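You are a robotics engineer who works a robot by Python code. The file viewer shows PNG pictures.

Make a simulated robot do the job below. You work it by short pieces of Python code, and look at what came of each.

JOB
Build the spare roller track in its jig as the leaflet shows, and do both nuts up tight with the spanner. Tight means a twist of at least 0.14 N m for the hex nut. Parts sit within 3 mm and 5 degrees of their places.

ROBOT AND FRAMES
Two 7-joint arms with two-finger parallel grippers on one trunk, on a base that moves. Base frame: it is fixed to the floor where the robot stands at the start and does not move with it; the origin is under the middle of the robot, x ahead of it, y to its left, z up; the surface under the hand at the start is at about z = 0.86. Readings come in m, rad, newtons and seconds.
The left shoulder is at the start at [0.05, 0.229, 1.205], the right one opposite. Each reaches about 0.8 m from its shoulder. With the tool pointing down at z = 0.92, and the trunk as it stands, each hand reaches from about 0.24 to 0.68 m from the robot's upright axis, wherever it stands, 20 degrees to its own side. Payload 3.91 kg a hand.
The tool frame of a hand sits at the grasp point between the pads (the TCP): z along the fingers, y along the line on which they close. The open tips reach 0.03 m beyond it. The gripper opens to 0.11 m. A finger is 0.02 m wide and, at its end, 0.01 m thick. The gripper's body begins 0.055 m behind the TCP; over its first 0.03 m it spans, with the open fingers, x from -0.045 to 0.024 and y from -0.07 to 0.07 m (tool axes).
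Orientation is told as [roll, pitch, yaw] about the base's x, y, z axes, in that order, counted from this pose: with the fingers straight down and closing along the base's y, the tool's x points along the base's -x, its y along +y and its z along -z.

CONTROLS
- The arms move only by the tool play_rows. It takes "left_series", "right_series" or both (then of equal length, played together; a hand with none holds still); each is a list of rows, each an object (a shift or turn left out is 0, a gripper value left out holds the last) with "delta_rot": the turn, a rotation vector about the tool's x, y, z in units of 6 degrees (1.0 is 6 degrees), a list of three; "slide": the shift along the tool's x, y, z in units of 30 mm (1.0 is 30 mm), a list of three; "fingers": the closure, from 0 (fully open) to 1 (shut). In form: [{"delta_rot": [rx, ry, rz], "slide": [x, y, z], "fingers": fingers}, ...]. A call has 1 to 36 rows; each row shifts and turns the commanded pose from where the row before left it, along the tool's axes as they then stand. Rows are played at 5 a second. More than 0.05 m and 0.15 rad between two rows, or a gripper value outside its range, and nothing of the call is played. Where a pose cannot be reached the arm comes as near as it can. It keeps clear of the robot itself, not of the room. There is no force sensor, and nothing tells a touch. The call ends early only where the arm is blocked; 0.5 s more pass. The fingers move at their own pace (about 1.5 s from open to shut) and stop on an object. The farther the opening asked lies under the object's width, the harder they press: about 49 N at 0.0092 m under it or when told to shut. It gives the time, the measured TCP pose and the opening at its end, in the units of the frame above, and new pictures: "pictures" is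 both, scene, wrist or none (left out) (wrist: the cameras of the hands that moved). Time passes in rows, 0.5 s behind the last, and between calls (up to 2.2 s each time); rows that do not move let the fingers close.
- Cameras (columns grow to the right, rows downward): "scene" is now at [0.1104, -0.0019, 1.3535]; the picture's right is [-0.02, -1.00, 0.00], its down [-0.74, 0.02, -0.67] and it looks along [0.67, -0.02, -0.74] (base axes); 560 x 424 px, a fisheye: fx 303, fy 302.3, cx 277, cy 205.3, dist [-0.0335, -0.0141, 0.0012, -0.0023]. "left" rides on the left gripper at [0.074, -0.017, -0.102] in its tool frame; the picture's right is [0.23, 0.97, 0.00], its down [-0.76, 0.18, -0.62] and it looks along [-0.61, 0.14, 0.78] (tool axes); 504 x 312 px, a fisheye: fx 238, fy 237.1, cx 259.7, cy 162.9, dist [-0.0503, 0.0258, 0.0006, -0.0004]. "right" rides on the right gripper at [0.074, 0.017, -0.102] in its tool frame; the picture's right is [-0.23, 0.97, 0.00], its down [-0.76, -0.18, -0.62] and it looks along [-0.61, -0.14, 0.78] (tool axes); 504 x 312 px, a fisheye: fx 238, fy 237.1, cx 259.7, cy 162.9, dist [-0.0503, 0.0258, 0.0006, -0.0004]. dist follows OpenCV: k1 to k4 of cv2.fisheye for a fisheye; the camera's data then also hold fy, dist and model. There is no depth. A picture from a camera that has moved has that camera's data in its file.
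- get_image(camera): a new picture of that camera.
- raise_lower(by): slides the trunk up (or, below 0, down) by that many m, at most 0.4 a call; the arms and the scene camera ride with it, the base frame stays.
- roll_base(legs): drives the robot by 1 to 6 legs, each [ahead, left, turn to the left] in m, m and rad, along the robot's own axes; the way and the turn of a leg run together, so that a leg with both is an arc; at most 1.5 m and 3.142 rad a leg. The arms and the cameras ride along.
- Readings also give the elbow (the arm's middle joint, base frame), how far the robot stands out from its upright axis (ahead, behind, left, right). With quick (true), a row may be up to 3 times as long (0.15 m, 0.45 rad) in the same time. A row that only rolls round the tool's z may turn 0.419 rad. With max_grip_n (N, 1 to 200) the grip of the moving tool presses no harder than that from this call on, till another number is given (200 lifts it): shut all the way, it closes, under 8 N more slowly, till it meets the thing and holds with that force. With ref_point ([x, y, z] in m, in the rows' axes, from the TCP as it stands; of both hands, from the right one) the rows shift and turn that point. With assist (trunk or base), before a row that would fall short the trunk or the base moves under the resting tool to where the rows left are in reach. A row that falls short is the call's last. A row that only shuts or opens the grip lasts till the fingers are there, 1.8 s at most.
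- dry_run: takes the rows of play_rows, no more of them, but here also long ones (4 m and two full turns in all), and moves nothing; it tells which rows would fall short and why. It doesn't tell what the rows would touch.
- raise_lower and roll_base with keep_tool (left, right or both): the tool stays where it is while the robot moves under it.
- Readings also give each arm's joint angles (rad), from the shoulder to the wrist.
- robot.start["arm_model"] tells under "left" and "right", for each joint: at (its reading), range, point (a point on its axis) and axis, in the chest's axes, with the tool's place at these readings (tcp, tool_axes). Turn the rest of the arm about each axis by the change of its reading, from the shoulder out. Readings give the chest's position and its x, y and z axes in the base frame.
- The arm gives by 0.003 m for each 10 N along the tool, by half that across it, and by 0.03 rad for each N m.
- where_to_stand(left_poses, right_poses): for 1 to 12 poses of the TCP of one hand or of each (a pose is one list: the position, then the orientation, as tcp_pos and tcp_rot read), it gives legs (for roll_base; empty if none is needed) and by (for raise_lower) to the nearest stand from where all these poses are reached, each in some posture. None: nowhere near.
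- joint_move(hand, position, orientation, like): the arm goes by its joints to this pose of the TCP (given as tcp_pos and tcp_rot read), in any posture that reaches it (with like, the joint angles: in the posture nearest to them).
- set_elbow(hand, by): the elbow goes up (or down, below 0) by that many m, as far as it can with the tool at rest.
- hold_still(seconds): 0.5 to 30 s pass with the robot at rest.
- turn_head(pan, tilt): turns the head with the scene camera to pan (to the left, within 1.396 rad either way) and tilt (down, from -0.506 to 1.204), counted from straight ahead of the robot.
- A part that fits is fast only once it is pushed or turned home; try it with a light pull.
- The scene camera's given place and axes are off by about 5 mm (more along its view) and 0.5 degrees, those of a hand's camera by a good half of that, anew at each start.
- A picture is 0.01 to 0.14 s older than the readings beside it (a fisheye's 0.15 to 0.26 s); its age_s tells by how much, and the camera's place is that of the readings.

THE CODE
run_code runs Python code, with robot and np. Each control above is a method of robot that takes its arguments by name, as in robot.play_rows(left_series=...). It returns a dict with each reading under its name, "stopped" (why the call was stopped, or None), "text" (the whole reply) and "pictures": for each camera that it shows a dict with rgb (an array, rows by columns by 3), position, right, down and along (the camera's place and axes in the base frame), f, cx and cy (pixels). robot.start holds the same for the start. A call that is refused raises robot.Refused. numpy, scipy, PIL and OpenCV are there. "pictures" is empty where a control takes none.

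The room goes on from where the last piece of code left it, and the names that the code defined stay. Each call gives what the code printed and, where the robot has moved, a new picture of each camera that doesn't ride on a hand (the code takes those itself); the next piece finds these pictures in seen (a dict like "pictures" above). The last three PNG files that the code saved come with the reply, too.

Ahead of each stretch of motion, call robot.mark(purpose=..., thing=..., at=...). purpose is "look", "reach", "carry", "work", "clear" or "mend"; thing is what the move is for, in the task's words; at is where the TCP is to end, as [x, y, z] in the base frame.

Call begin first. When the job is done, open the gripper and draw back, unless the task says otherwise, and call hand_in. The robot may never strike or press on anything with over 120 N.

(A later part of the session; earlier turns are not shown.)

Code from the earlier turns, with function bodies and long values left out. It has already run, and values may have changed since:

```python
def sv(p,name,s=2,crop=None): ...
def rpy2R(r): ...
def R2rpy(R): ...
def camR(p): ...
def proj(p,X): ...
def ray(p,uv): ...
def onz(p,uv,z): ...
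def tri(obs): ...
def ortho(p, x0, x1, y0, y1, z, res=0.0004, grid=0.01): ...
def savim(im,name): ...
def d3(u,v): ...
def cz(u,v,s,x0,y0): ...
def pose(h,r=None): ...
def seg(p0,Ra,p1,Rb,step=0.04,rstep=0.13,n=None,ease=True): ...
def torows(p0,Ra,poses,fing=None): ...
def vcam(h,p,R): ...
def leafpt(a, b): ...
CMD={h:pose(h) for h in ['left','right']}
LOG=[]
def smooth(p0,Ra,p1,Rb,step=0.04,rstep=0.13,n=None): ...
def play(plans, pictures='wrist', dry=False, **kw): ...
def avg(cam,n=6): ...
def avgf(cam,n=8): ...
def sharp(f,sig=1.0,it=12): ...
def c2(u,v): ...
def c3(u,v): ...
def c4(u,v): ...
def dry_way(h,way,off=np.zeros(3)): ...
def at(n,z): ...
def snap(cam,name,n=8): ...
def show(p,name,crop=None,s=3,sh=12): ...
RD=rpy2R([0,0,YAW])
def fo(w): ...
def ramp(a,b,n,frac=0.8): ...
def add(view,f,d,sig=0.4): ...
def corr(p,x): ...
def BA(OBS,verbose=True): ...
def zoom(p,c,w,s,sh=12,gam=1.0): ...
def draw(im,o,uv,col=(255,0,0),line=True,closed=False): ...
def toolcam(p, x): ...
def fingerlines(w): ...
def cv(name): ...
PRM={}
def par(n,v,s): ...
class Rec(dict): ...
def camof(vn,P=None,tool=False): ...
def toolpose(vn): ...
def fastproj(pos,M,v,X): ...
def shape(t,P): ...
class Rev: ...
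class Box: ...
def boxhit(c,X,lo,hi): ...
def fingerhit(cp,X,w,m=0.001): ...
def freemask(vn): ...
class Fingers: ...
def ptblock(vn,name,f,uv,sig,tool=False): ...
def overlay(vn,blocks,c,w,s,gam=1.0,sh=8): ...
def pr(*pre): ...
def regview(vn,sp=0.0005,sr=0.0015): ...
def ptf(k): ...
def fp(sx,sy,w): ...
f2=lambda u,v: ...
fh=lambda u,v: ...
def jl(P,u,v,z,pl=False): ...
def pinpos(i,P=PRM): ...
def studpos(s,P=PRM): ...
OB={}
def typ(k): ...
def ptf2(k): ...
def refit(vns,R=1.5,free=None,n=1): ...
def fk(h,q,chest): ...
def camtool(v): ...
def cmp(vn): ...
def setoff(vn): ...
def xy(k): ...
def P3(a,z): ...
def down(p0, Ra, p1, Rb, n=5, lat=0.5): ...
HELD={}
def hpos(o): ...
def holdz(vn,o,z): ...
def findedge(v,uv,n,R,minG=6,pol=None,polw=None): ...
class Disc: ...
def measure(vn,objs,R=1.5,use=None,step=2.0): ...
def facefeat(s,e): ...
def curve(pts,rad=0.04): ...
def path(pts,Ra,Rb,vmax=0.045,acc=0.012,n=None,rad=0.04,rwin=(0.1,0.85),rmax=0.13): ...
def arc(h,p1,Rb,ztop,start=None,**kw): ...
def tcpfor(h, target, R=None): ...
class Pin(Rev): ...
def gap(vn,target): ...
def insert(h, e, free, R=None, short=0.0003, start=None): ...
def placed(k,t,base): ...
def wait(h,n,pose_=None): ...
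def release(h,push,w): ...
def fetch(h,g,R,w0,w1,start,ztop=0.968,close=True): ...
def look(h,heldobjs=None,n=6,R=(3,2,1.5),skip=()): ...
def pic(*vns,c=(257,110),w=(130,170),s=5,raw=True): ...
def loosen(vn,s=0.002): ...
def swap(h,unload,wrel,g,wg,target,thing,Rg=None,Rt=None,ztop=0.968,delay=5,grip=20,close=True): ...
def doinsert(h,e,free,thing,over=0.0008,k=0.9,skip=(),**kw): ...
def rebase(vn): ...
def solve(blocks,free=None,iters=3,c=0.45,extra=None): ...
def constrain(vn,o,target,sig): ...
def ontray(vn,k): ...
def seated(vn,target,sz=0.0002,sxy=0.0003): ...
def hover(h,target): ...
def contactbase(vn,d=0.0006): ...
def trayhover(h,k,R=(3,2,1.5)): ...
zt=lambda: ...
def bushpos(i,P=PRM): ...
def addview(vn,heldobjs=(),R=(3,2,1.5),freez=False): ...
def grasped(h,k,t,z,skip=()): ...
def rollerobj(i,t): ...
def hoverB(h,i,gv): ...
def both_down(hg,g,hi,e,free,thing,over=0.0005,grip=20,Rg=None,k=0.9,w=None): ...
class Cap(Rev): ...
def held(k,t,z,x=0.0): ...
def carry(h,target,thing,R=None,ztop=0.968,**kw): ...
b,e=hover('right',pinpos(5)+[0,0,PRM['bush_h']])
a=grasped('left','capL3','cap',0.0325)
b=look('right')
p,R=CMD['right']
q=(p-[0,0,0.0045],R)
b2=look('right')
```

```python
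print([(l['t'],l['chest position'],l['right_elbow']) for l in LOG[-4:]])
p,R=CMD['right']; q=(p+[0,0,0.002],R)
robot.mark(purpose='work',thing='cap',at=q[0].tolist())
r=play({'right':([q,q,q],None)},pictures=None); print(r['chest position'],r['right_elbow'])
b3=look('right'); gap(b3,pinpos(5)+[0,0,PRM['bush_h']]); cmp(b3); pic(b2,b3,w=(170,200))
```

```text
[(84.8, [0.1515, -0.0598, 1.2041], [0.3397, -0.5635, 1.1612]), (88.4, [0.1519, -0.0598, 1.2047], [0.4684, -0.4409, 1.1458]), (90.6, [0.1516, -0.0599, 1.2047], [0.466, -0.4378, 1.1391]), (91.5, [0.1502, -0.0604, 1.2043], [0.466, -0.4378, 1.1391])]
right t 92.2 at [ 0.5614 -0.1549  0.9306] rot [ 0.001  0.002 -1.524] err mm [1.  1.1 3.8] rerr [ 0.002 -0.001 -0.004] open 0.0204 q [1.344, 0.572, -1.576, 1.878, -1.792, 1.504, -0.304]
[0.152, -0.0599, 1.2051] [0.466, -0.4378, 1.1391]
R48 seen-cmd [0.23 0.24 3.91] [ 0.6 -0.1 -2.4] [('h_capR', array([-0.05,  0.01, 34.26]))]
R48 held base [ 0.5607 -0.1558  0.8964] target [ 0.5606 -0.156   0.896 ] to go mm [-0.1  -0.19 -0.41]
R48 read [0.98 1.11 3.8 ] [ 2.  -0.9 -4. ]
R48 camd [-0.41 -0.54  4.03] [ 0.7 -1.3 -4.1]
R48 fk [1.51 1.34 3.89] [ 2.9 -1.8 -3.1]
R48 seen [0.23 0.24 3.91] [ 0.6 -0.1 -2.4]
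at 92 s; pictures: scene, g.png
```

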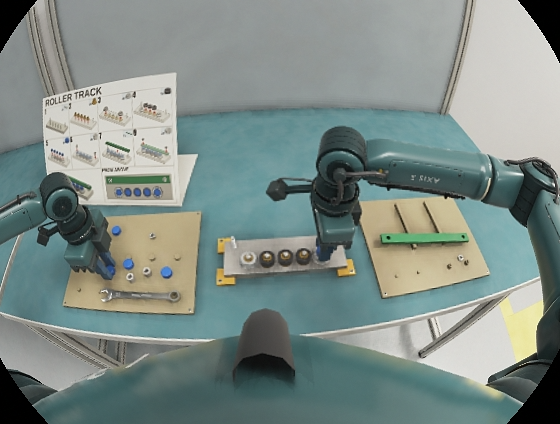

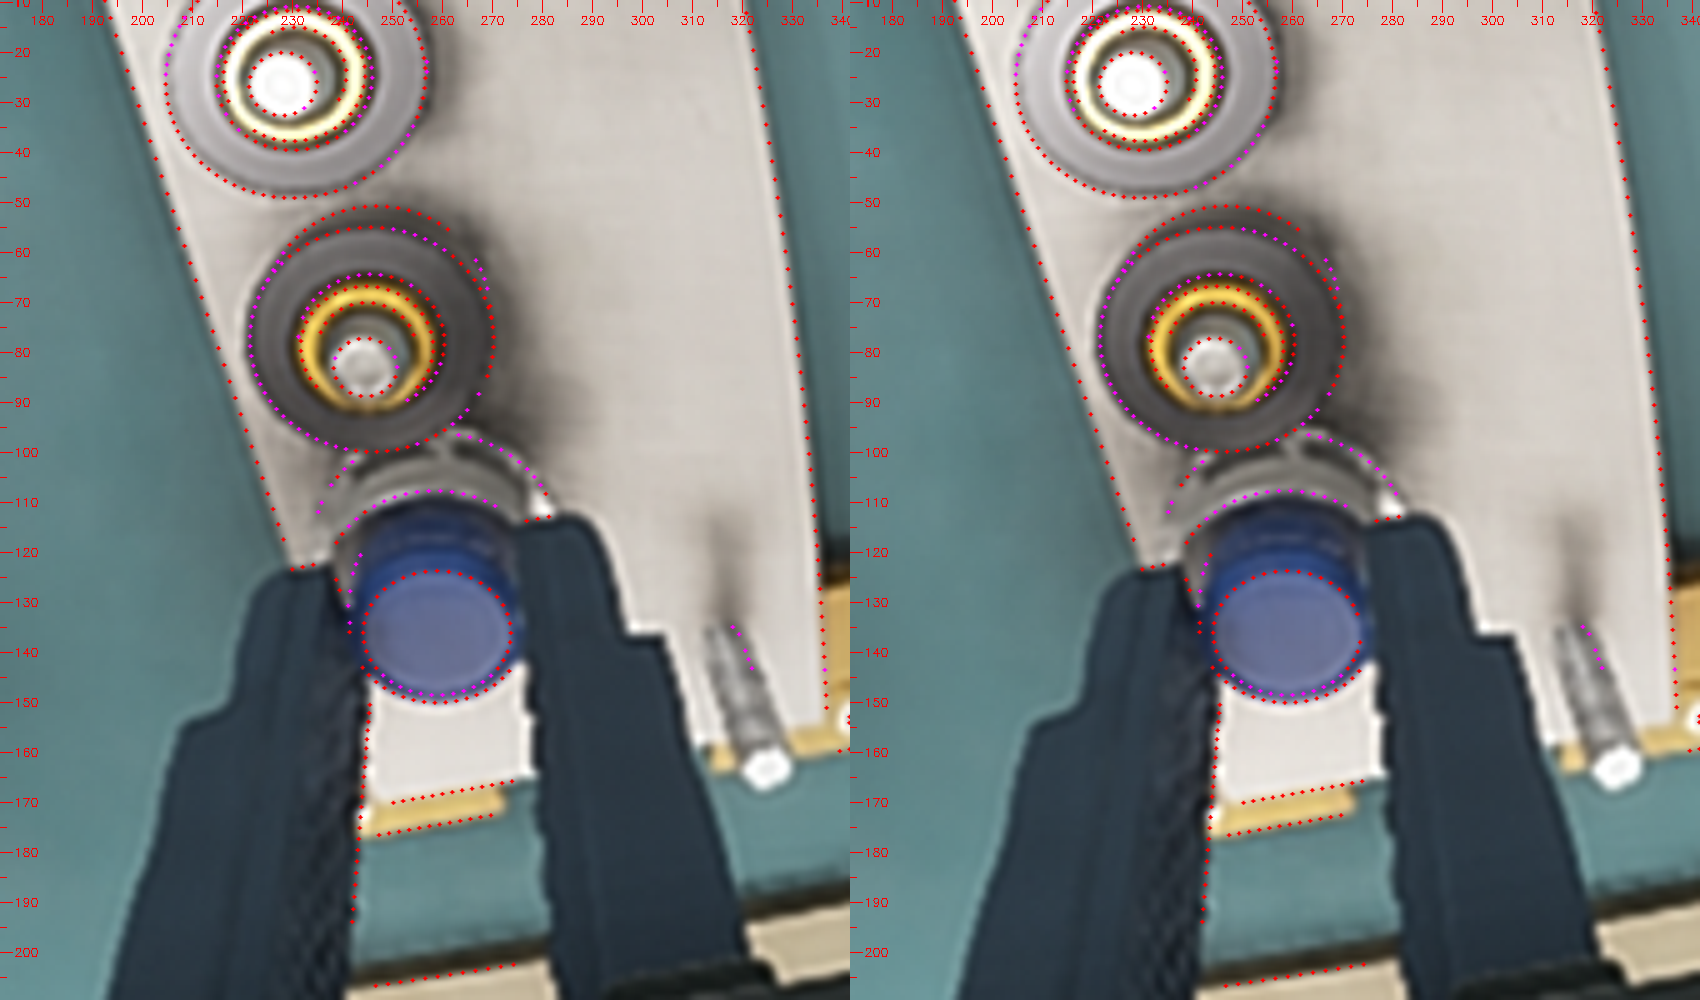

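```python
p,R=CMD['right']; q=(p+[0,0,0.002],R)
robot.mark(purpose='work',thing='cap',at=q[0].tolist())
r=play({'right':([q,q,q],None)},pictures=None); print(r['chest position'],r['right_elbow'])
b4=look('right'); gap(b4,pinpos(5)+[0,0,PRM['bush_h']]); cmp(b4); pic(b3,b4,w=(170,200))
```

```text
right t 92.9 at [ 0.5613 -0.155   0.9308] rot [ 0.001  0.    -1.524] err mm [0.9 1.  2. ] rerr [ 0.    -0.001 -0.004] open 0.0204 q [1.344, 0.572, -1.576, 1.88, -1.792, 1.506, -0.302]
[0.152, -0.0599, 1.2051] [0.4635, -0.4385, 1.1445]
R49 seen-cmd [0.21 0.14 2.12] [ 0.5  0.3 -2.4] [('h_capR', array([-0.07,  0.01, 34.26]))]
R49 held base [ 0.5606 -0.1559  0.8967] target [ 0.5606 -0.156   0.896 ] to go mm [-0.06 -0.07 -0.62]
R49 read [0.88 1.01 2.  ] [ 0. -1. -4.]
R49 camd [-0.45 -0.66  2.26] [ 0.4 -1.1 -4.3]
R49 fk [0.83 1.25 1.98] [ 1.5 -1.2 -3.2]
R49 seen [0.21 0.14 2.12] [ 0.5  0.3 -2.4]
at 93 s; pictures: scene, g.png
```

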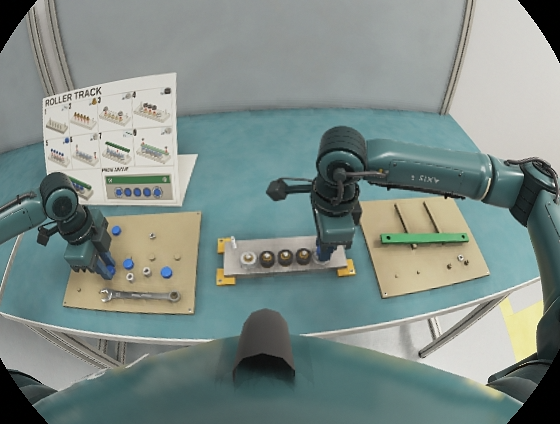

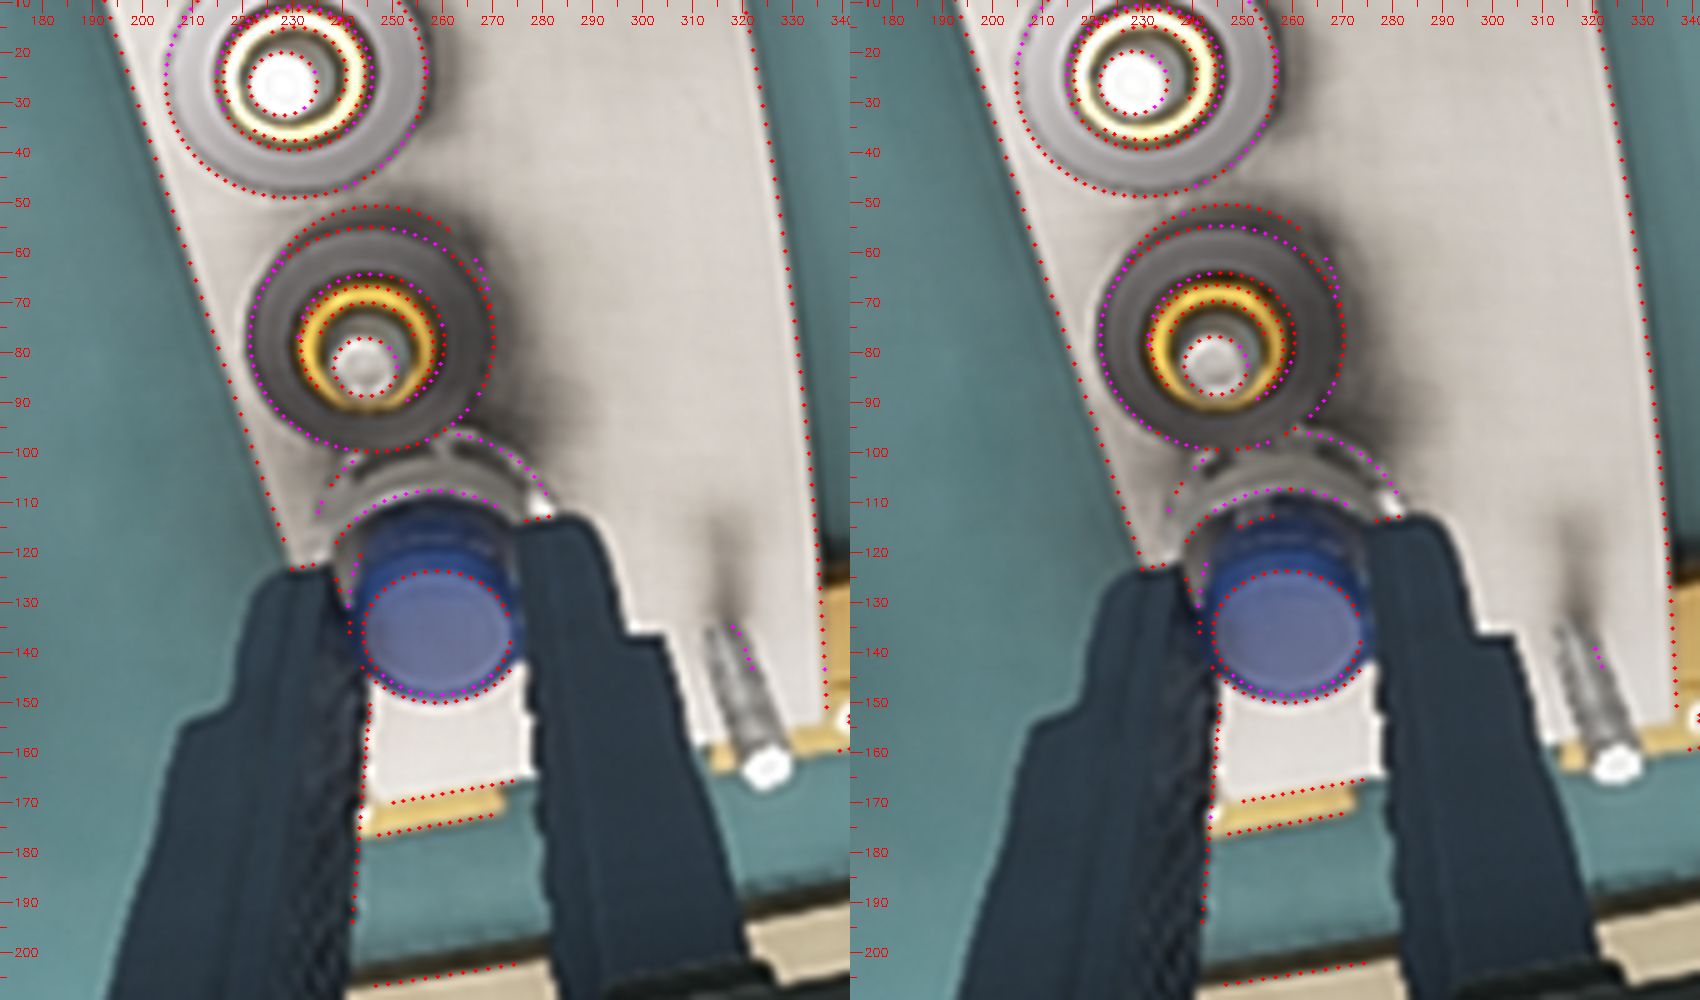

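```python
p,R=CMD['right']; q=(p+[0,0,0.004],R)
robot.mark(purpose='work',thing='cap',at=q[0].tolist())
r=play({'right':([(p+[0,0,0.002],R),q,q,q],None)},pictures=None); print(r['chest position'],r['right_elbow'])
b5=look('right'); gap(b5,pinpos(5)+[0,0,PRM['bush_h']]); cmp(b5); pic(b4,b5,w=(170,200))
```

```text
right t 93.8 at [ 0.5613 -0.1552  0.9311] rot [ 0.     0.002 -1.524] err mm [ 0.9  0.8 -1.7] rerr [ 0.002  0.    -0.004] open 0.0204 q [1.346, 0.574, -1.576, 1.881, -1.791, 1.506, -0.302]
[0.1517, -0.0599, 1.2054] [0.4635, -0.4385, 1.1445]
R50 seen-cmd [ 0.15 -0.1  -1.53] [ 1.2  1.9 -2.2] [('h_capR', array([-0.07,  0.01, 34.26]))]
R50 held base [ 0.5605 -0.1561  0.897 ] target [ 0.5606 -0.156   0.896 ] to go mm [ 0.05  0.15 -0.97]
R50 read [ 0.88  0.81 -1.7 ] [ 2.   0.1 -4. ]
R50 camd [-0.51 -0.89 -1.48] [ 1.2  0.6 -4. ]
R50 fk [ 0.64  0.63 -1.36] [ 1.4 -1.3 -4.1]
R50 seen [ 0.15 -0.1  -1.53] [ 1.2  1.9 -2.2]
at 94 s; pictures: scene, g.png
```

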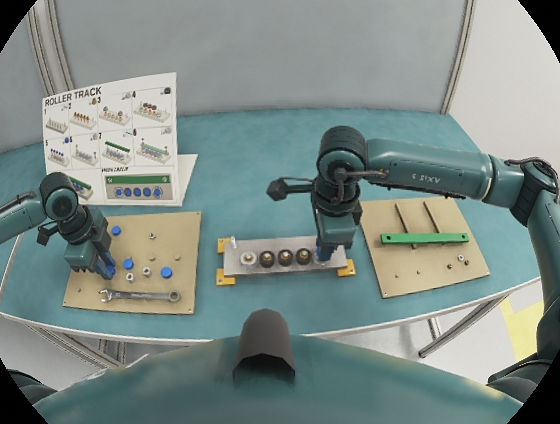

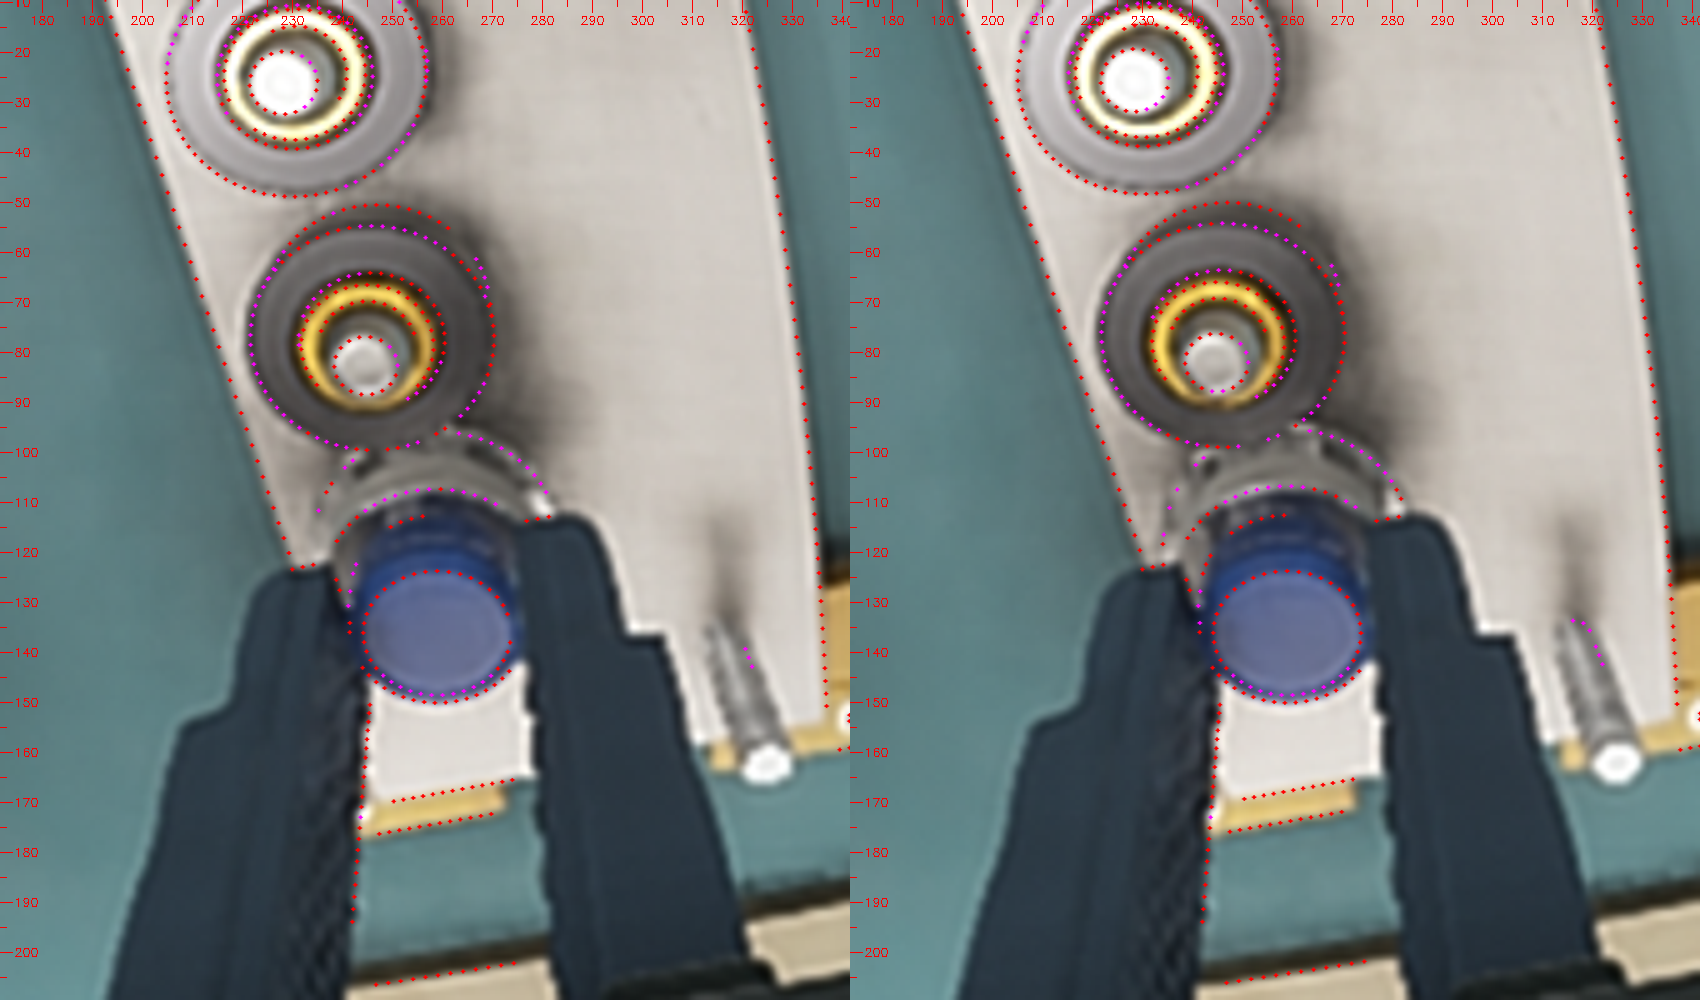

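```python
p,R=CMD['right']; q=(p+[0,0,0.0035],R)
robot.mark(purpose='work',thing='cap',at=q[0].tolist())
r=play({'right':([(p+[0,0,0.002],R),q,q,q],None)},pictures=None); print(r['chest position'],r['right_elbow'])
b6=look('right'); gap(b6,pinpos(5)+[0,0,PRM['bush_h']]); cmp(b6); pic(b5,b6,w=(170,200))
```

```text
right t 95.3 at [ 0.5598 -0.1557  0.9365] rot [ 0.001  0.002 -1.524] err mm [-0.6  0.3  0.2] rerr [ 0.002 -0.001 -0.004] open 0.0204 q [1.354, 0.576, -1.569, 1.888, -1.782, 1.515, -0.298]
[0.1513, -0.0598, 1.2055] [0.4671, -0.4408, 1.1464]
R51 seen-cmd [-0.61  0.07  1.06] [ 0.5  1.4 -3. ] [('h_capR', array([-0.01,  0.12, 34.26]))]
R51 held base [ 0.5599 -0.1559  0.9031] target [ 0.5606 -0.156   0.896 ] to go mm [ 0.69 -0.07 -7.06]
R51 read [-0.62  0.31  0.2 ] [ 2.  -0.9 -4. ]
R51 camd [-0.19 -0.5   0.76] [ 1.9 -0.2 -4.9]
R51 fk [-0.06  0.71  0.78] [ 1.8 -2.5 -5.1]
R51 seen [-0.61  0.07  1.06] [ 0.5  1.4 -3. ]
at 95 s; pictures: scene, g.png
```

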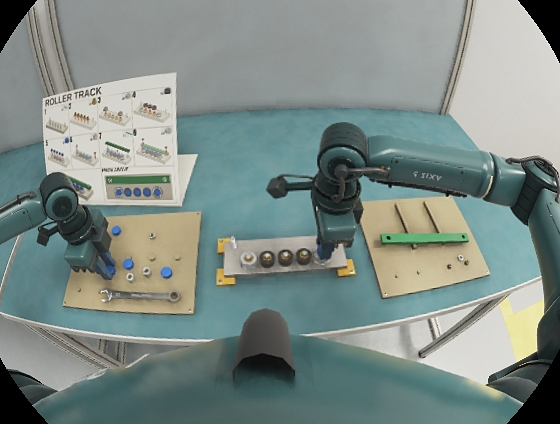

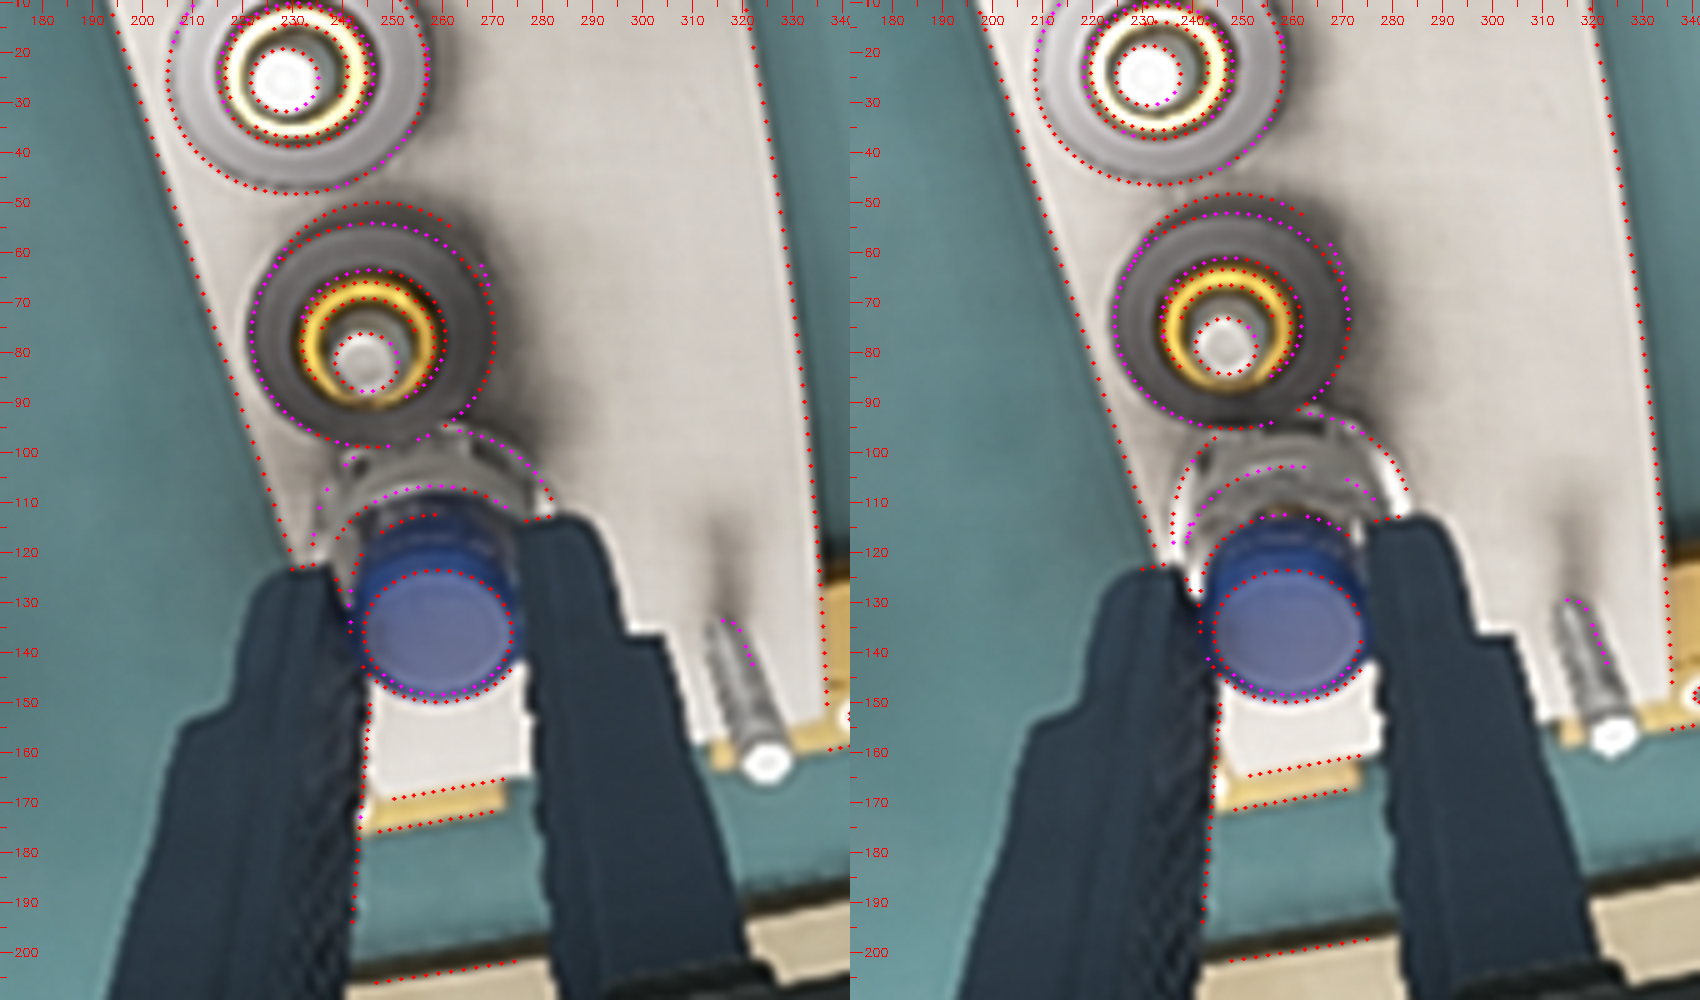

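```python
rebase(b6); e=gap(b6,pinpos(5)+[0,0,PRM['bush_h']+0.0004])
p,R=CMD['right']; l=np.array([e[0],e[1],0])
zs=[0.0005,0.003,-e[2],-e[2]+0.003,-e[2]+0.005,-e[2]+0.005,-e[2]+0.005]
ps=[(p+l-[0,0,z],R) for z in zs]
robot.mark(purpose='mend',thing='cap',at=(p+e).tolist())
r=play({'right':(ps,None)},pictures=None); print(r['chest position'])
b=look('right'); gap(b,pinpos(5)+[0,0,PRM['bush_h']]); pic(b2,b,w=(170,200))
```

```text
R51 held base [ 0.5599 -0.1559  0.9031] target [ 0.5606 -0.156   0.8964] to go mm [ 0.69 -0.07 -6.66]
right t 96.9 at [ 0.5617 -0.1552  0.9302] rot [ 0.002 -0.001 -1.522] err mm [1.2 0.8 4.5] rerr [-0.001 -0.002 -0.002] open 0.0204 q [1.358, 0.569, -1.599, 1.873, -1.785, 1.491, -0.304]
[0.1495, -0.06, 1.2066]
R52 seen-cmd [0.19 0.36 5.02] [-2.1  0.5 -2.1] [('h_capR', array([-0.06, -0.01, 34.26]))]
R52 held base [ 0.5607 -0.1558  0.8965] target [ 0.5606 -0.156   0.896 ] to go mm [-0.09 -0.2  -0.42]
at 97 s; pictures: scene, g.png
```

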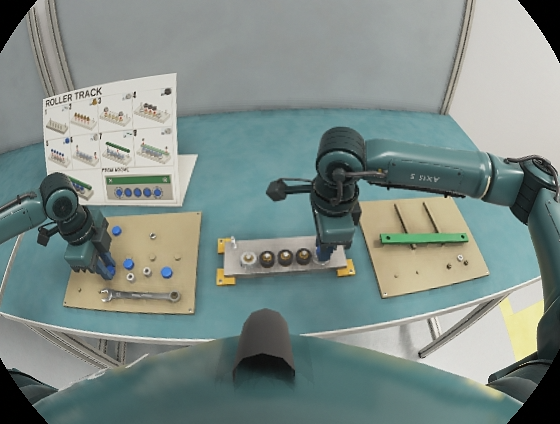

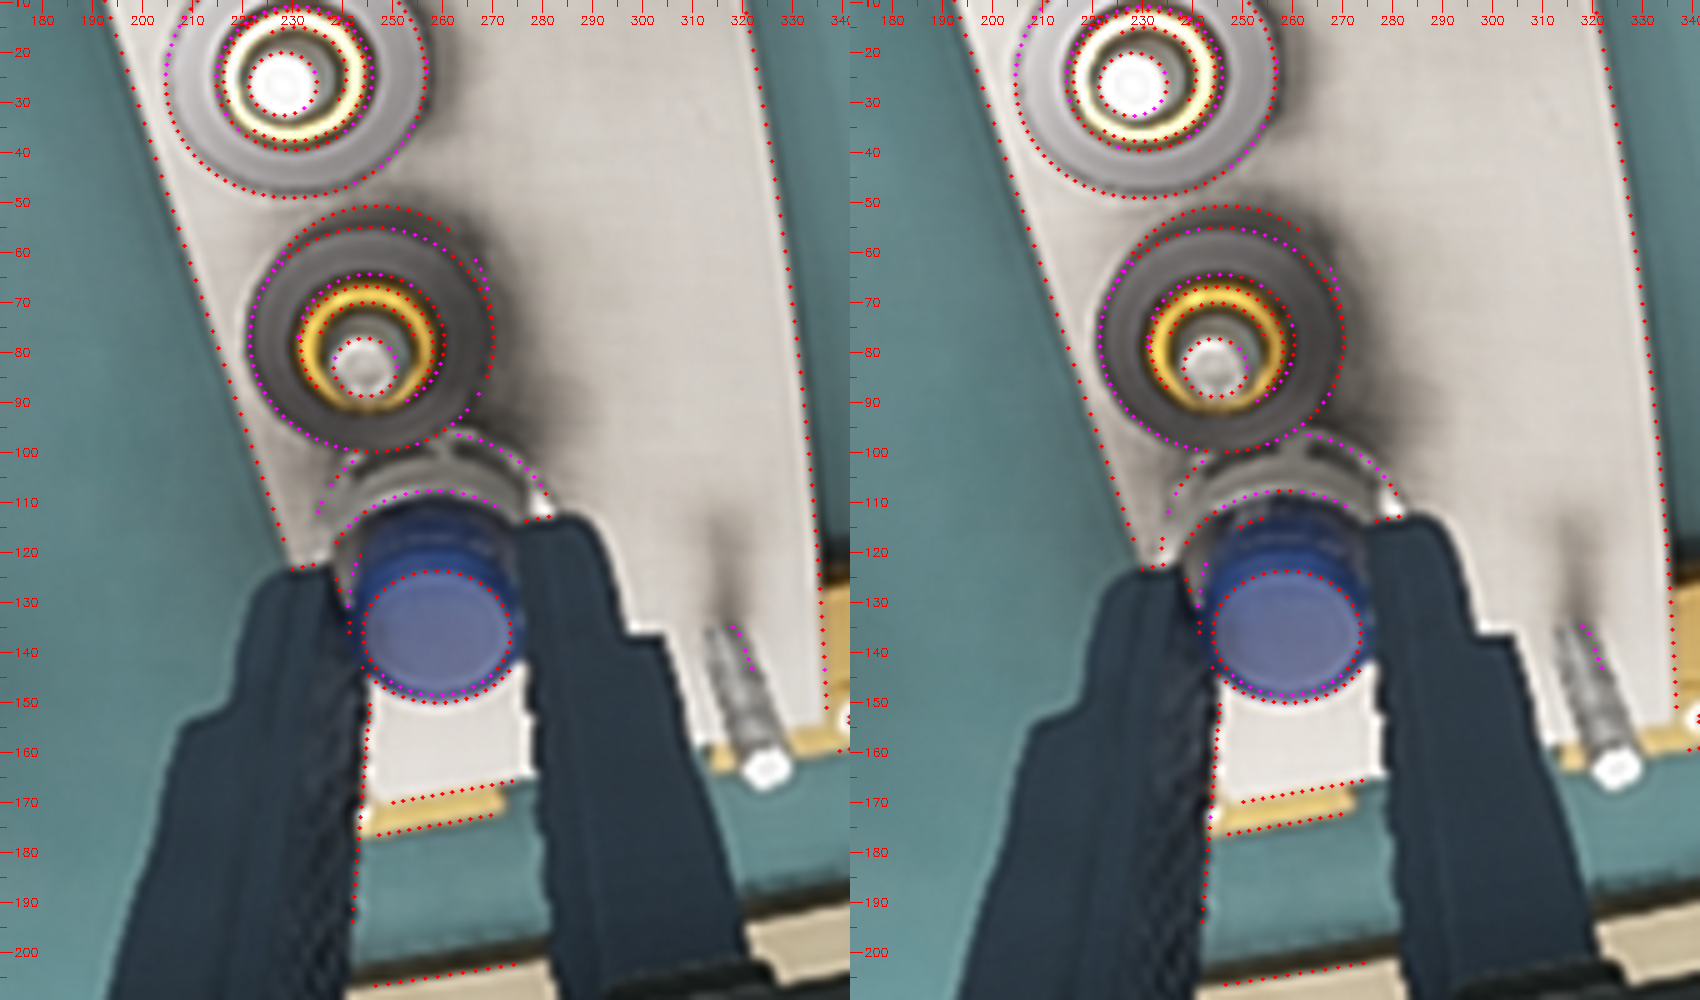

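```python
CAPZ=0.0004
def capobj(i):
    par('K%d_dz'%i,CAPZ,0.001); OB['K%d'%i]=Cap('K%d'%i,'cap',lambda P:pinpos(i,P)+np.array([0,0,P['bush_h']+P['K%d_dz'%i]]))
def railpt(v,P=PRM): return OB['rail'].loc(P,np.array([[0,v,P['zrail']]]))[0]
RRAIL=rpy2R([0,0,-np.pi/2+PRM['rail_a']])
rebase('L45')
g=railpt(0.0168); g[2]=PRM['zrail']+0.03+0.014
r=swap('right',0.0042,0.030,g,0.040,pinpos(4)+[0,0,0.0305],'rail',Rg=RRAIL,close=False,grip=35)
capobj(5); HELD['right']=None
a=look('right',[]); rebase(a); b,e=hover('left',pinpos(4)+[0,0,PRM['bush_h']+CAPZ])
pic(a,b,w=(170,200),s=5)
```

```text
every row is in reach
right t 102.0 at [ 0.5904 -0.375   0.9293] rot [ 0.004  0.006 -1.63 ] err mm [ 0.2  2.1 -0.3] rerr [ 0.006 -0.004 -0.001] open 0.0403 q [1.36, 1.107, -1.574, 1.815, -1.709, 1.403, -0.789]
left t 102.0 at [ 0.5581 -0.1208  0.9414] rot [-0.004  0.001 -1.516] err mm [-0.8  0.8 -1.3] rerr [0.001 0.004 0.004] open 0.0208 q [1.377, 0.08, -1.576, 1.538, 1.382, -1.546, -0.059]
R53 seen-cmd [ 0.48  0.94 -0.6 ] [ 5.3 -2.1 -0.2] []
L54 seen-cmd [-0.72 -0.36 -0.52] [1.5 4.9 2.2] [('h_capL3', array([-1.21, -0.16, 34.12]))]
L54 held base [ 0.5579 -0.1231  0.908 ] target [ 0.5588 -0.1225  0.8964] to go mm [  0.84   0.63 -11.61]
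at 102 s; pictures: scene, g.png
```

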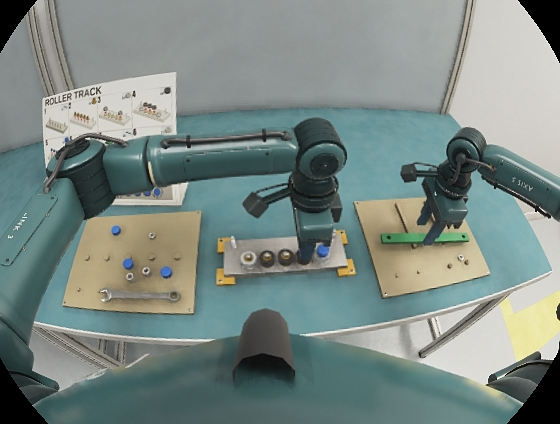

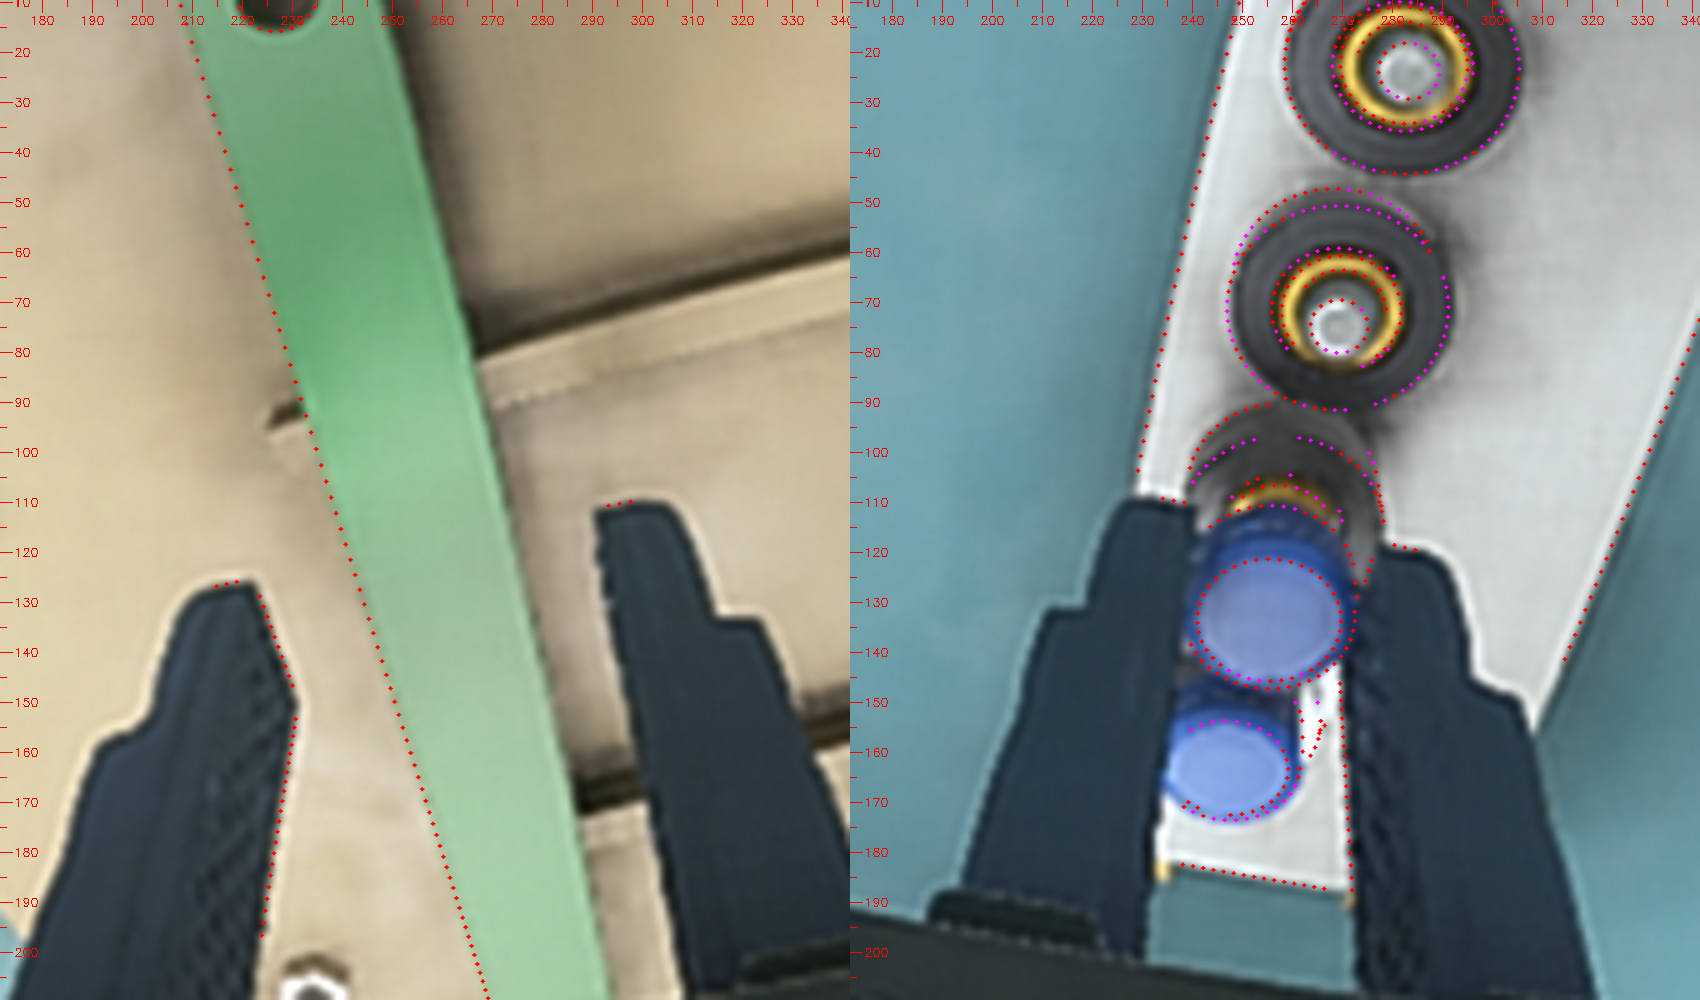

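```python
def press(h,e,over=0.0052):
    p,R=CMD[h]; l=np.array([e[0],e[1],0])*0.9; D=-e[2]; free=D-(PRM['pin_h']-PRM['bush_h']-CAPZ)
    zs=[0.5*free,free+0.001,D-0.001,D+0.003,D+over,D+over,D+over]
    ps=[(p+l-[0,0,z],R) for z in zs]
    robot.mark(purpose='work',thing='cap',at=(p+e).tolist())
    r=play({h:(ps,None)},pictures=None,max_grip_n=35); print(r['chest position'])
    return look(h)
b=press('left',e); gap(b,pinpos(4)+[0,0,PRM['bush_h']+CAPZ]); pic(b,w=(170,200))
```

```text
left t 103.5 at [ 0.5583 -0.1207  0.93  ] rot [-0.005 -0.002 -1.519] err mm [-0.7  0.7  4.6] rerr [-0.002  0.005  0.001] open 0.0208 q [1.356, 0.08, -1.588, 1.525, 1.363, -1.525, -0.07]
[0.1508, -0.0601, 1.204]
L55 seen-cmd [0.13 0.17 5.2 ] [-1.8  2.7  1.1] [('h_capL3', array([-1.1 , -0.14, 34.12]))]
L55 held base [ 0.5589 -0.1224  0.8964] target [ 0.5588 -0.1225  0.8964] to go mm [-0.14 -0.11 -0.01]
at 104 s; pictures: scene, g.png
```

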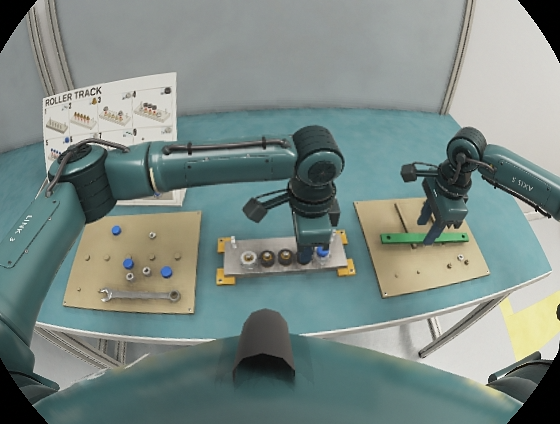

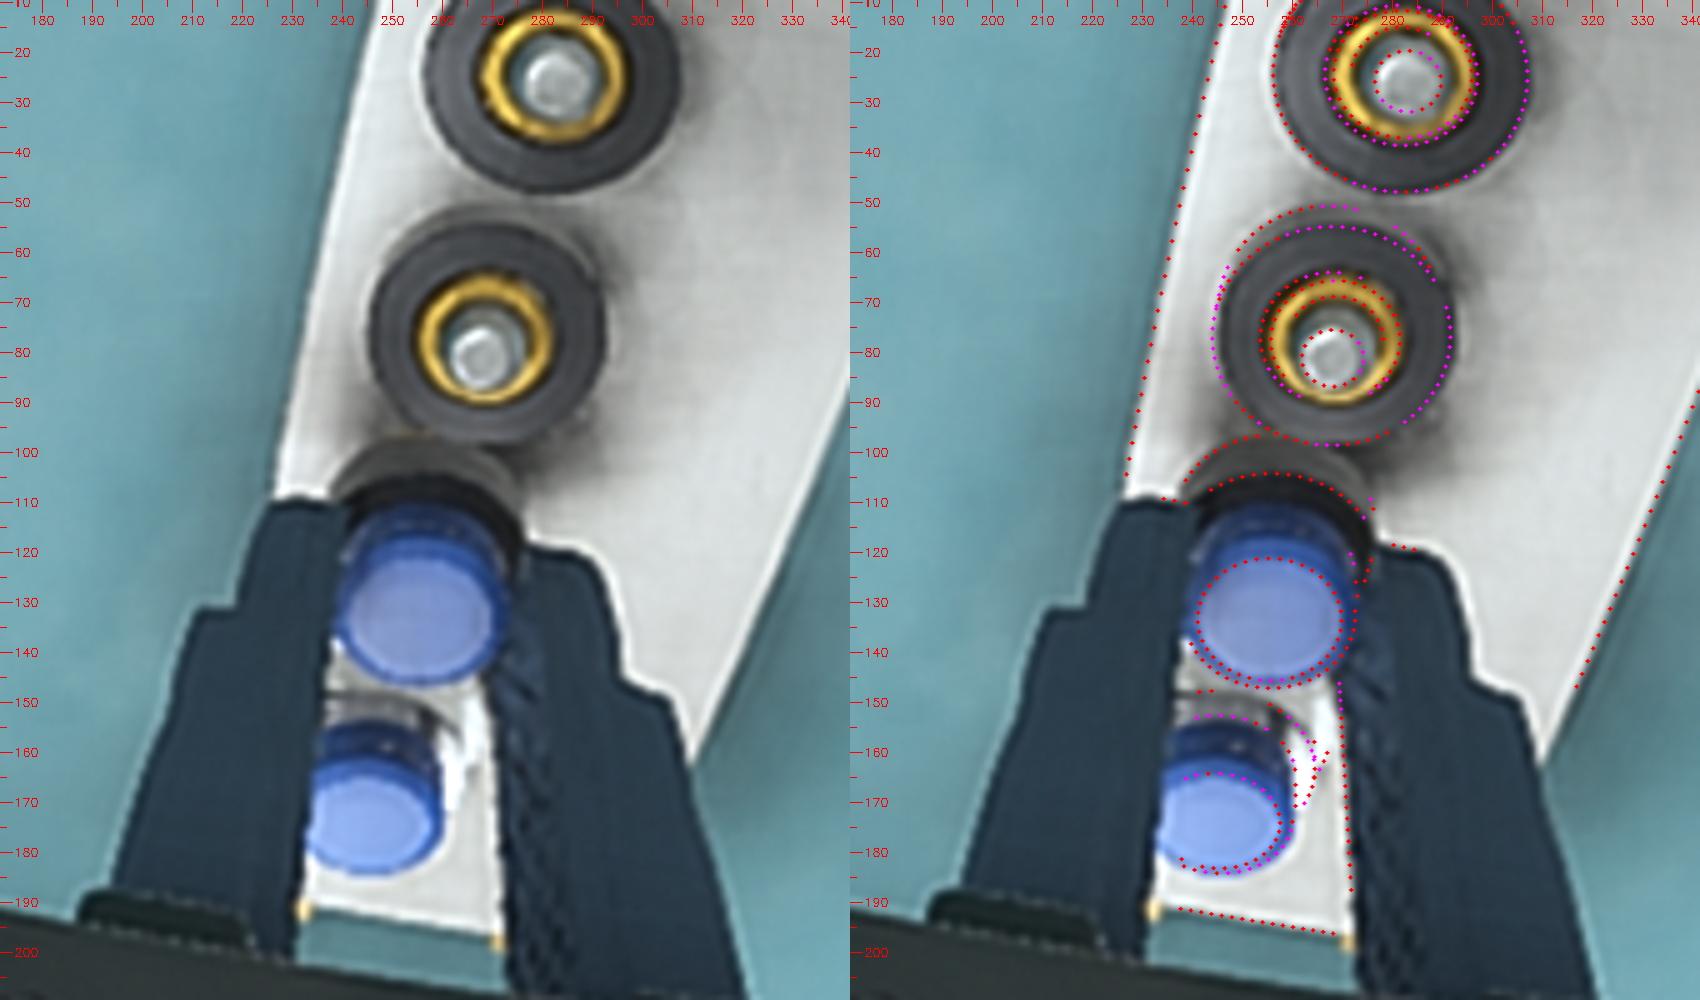

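```python
def capcycle_fetch(k,done,R=None,zg=0.0322,w=0.038):
    R=RD if R is None else R
    r=swap('left',0.0044,0.030,P3(xy(k),zt()+zg+0.02),w,None,'cap',Rg=R,close=False,grip=35)
    capobj(done); return trayhover('left',k)
def capcycle_take(k,i,zg=0.0322,w=None):
    r=both_down('left',P3(xy(k),zt()+zg),None,None,None,'cap',grip=35,w=w)
    a=grasped('left',k,'cap',zg); assert 0.019<r['left_opening']<0.0225
    carry('left',pinpos(i)+[0,0,0.0305],'cap')
    b,e=hover('left',pinpos(i)+[0,0,PRM['bush_h']+CAPZ]); return a,b,e
h_=capcycle_fetch('capL4',4)
assert np.linalg.norm(CMD['left'][0][:2]-xy('capL4'))<0.005
a,b,e=capcycle_take('capL4',3); pic(h_,a,b,w=(110,200),s=5)
```

```text
every row is in reach
left t 107.6 at [0.6357 0.2848 0.9194] rot [-0.005 -0.002 -1.521] err mm [ 1.7  0.7 -0.9] rerr [-0.002  0.005 -0.001] open 0.0383 q [1.321, 1.023, -1.527, 1.569, 1.443, -1.405, -0.967]
L56 seen-cmd [ 0.87  0.37 -1.  ] [-1.   6.7 -1.9] []
capL4 [0.634  0.2841] moved [-0.    0.02] tool [0.6349 0.2844 0.9193]
left t 109.8 at [0.6348 0.2842 0.9009] rot [-0.005  0.    -1.521] err mm [0.8 0.1 0.6] rerr [-0.     0.005 -0.001] open 0.0206 q [1.293, 1.009, -1.55, 1.548, 1.428, -1.356, -0.969]
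L57 seen-cmd [0.35 0.53 1.87] [-0.9  5.1  0.6] [('h_capL4', array([ 0.78, -0.4 , 32.2 ]))]
grasped capL4 [-0.41 -0.17 34.09] world [0.6341 0.2841 0.8681] before [0.634  0.2841]
every row is in reach
left t 113.1 at [ 0.5566 -0.0892  0.9391] rot [-0.001  0.002 -1.52 ] err mm [-0.5 -0.6 -3.6] rerr [0.002 0.001 0.   ] open 0.0206 q [1.368, 0.183, -1.58, 1.637, 1.368, -1.541, -0.063]
L58 seen-cmd [-0.47 -1.03 -2.36] [ 5.7  1.1 -0.3] [('h_capL4', array([-0.56, -0.14, 34.09]))]
L58 held base [ 0.5565 -0.09    0.9062] target [ 0.557  -0.089   0.8964] to go mm [ 0.47  0.98 -9.76]
at 113 s; pictures: scene, g.png
```

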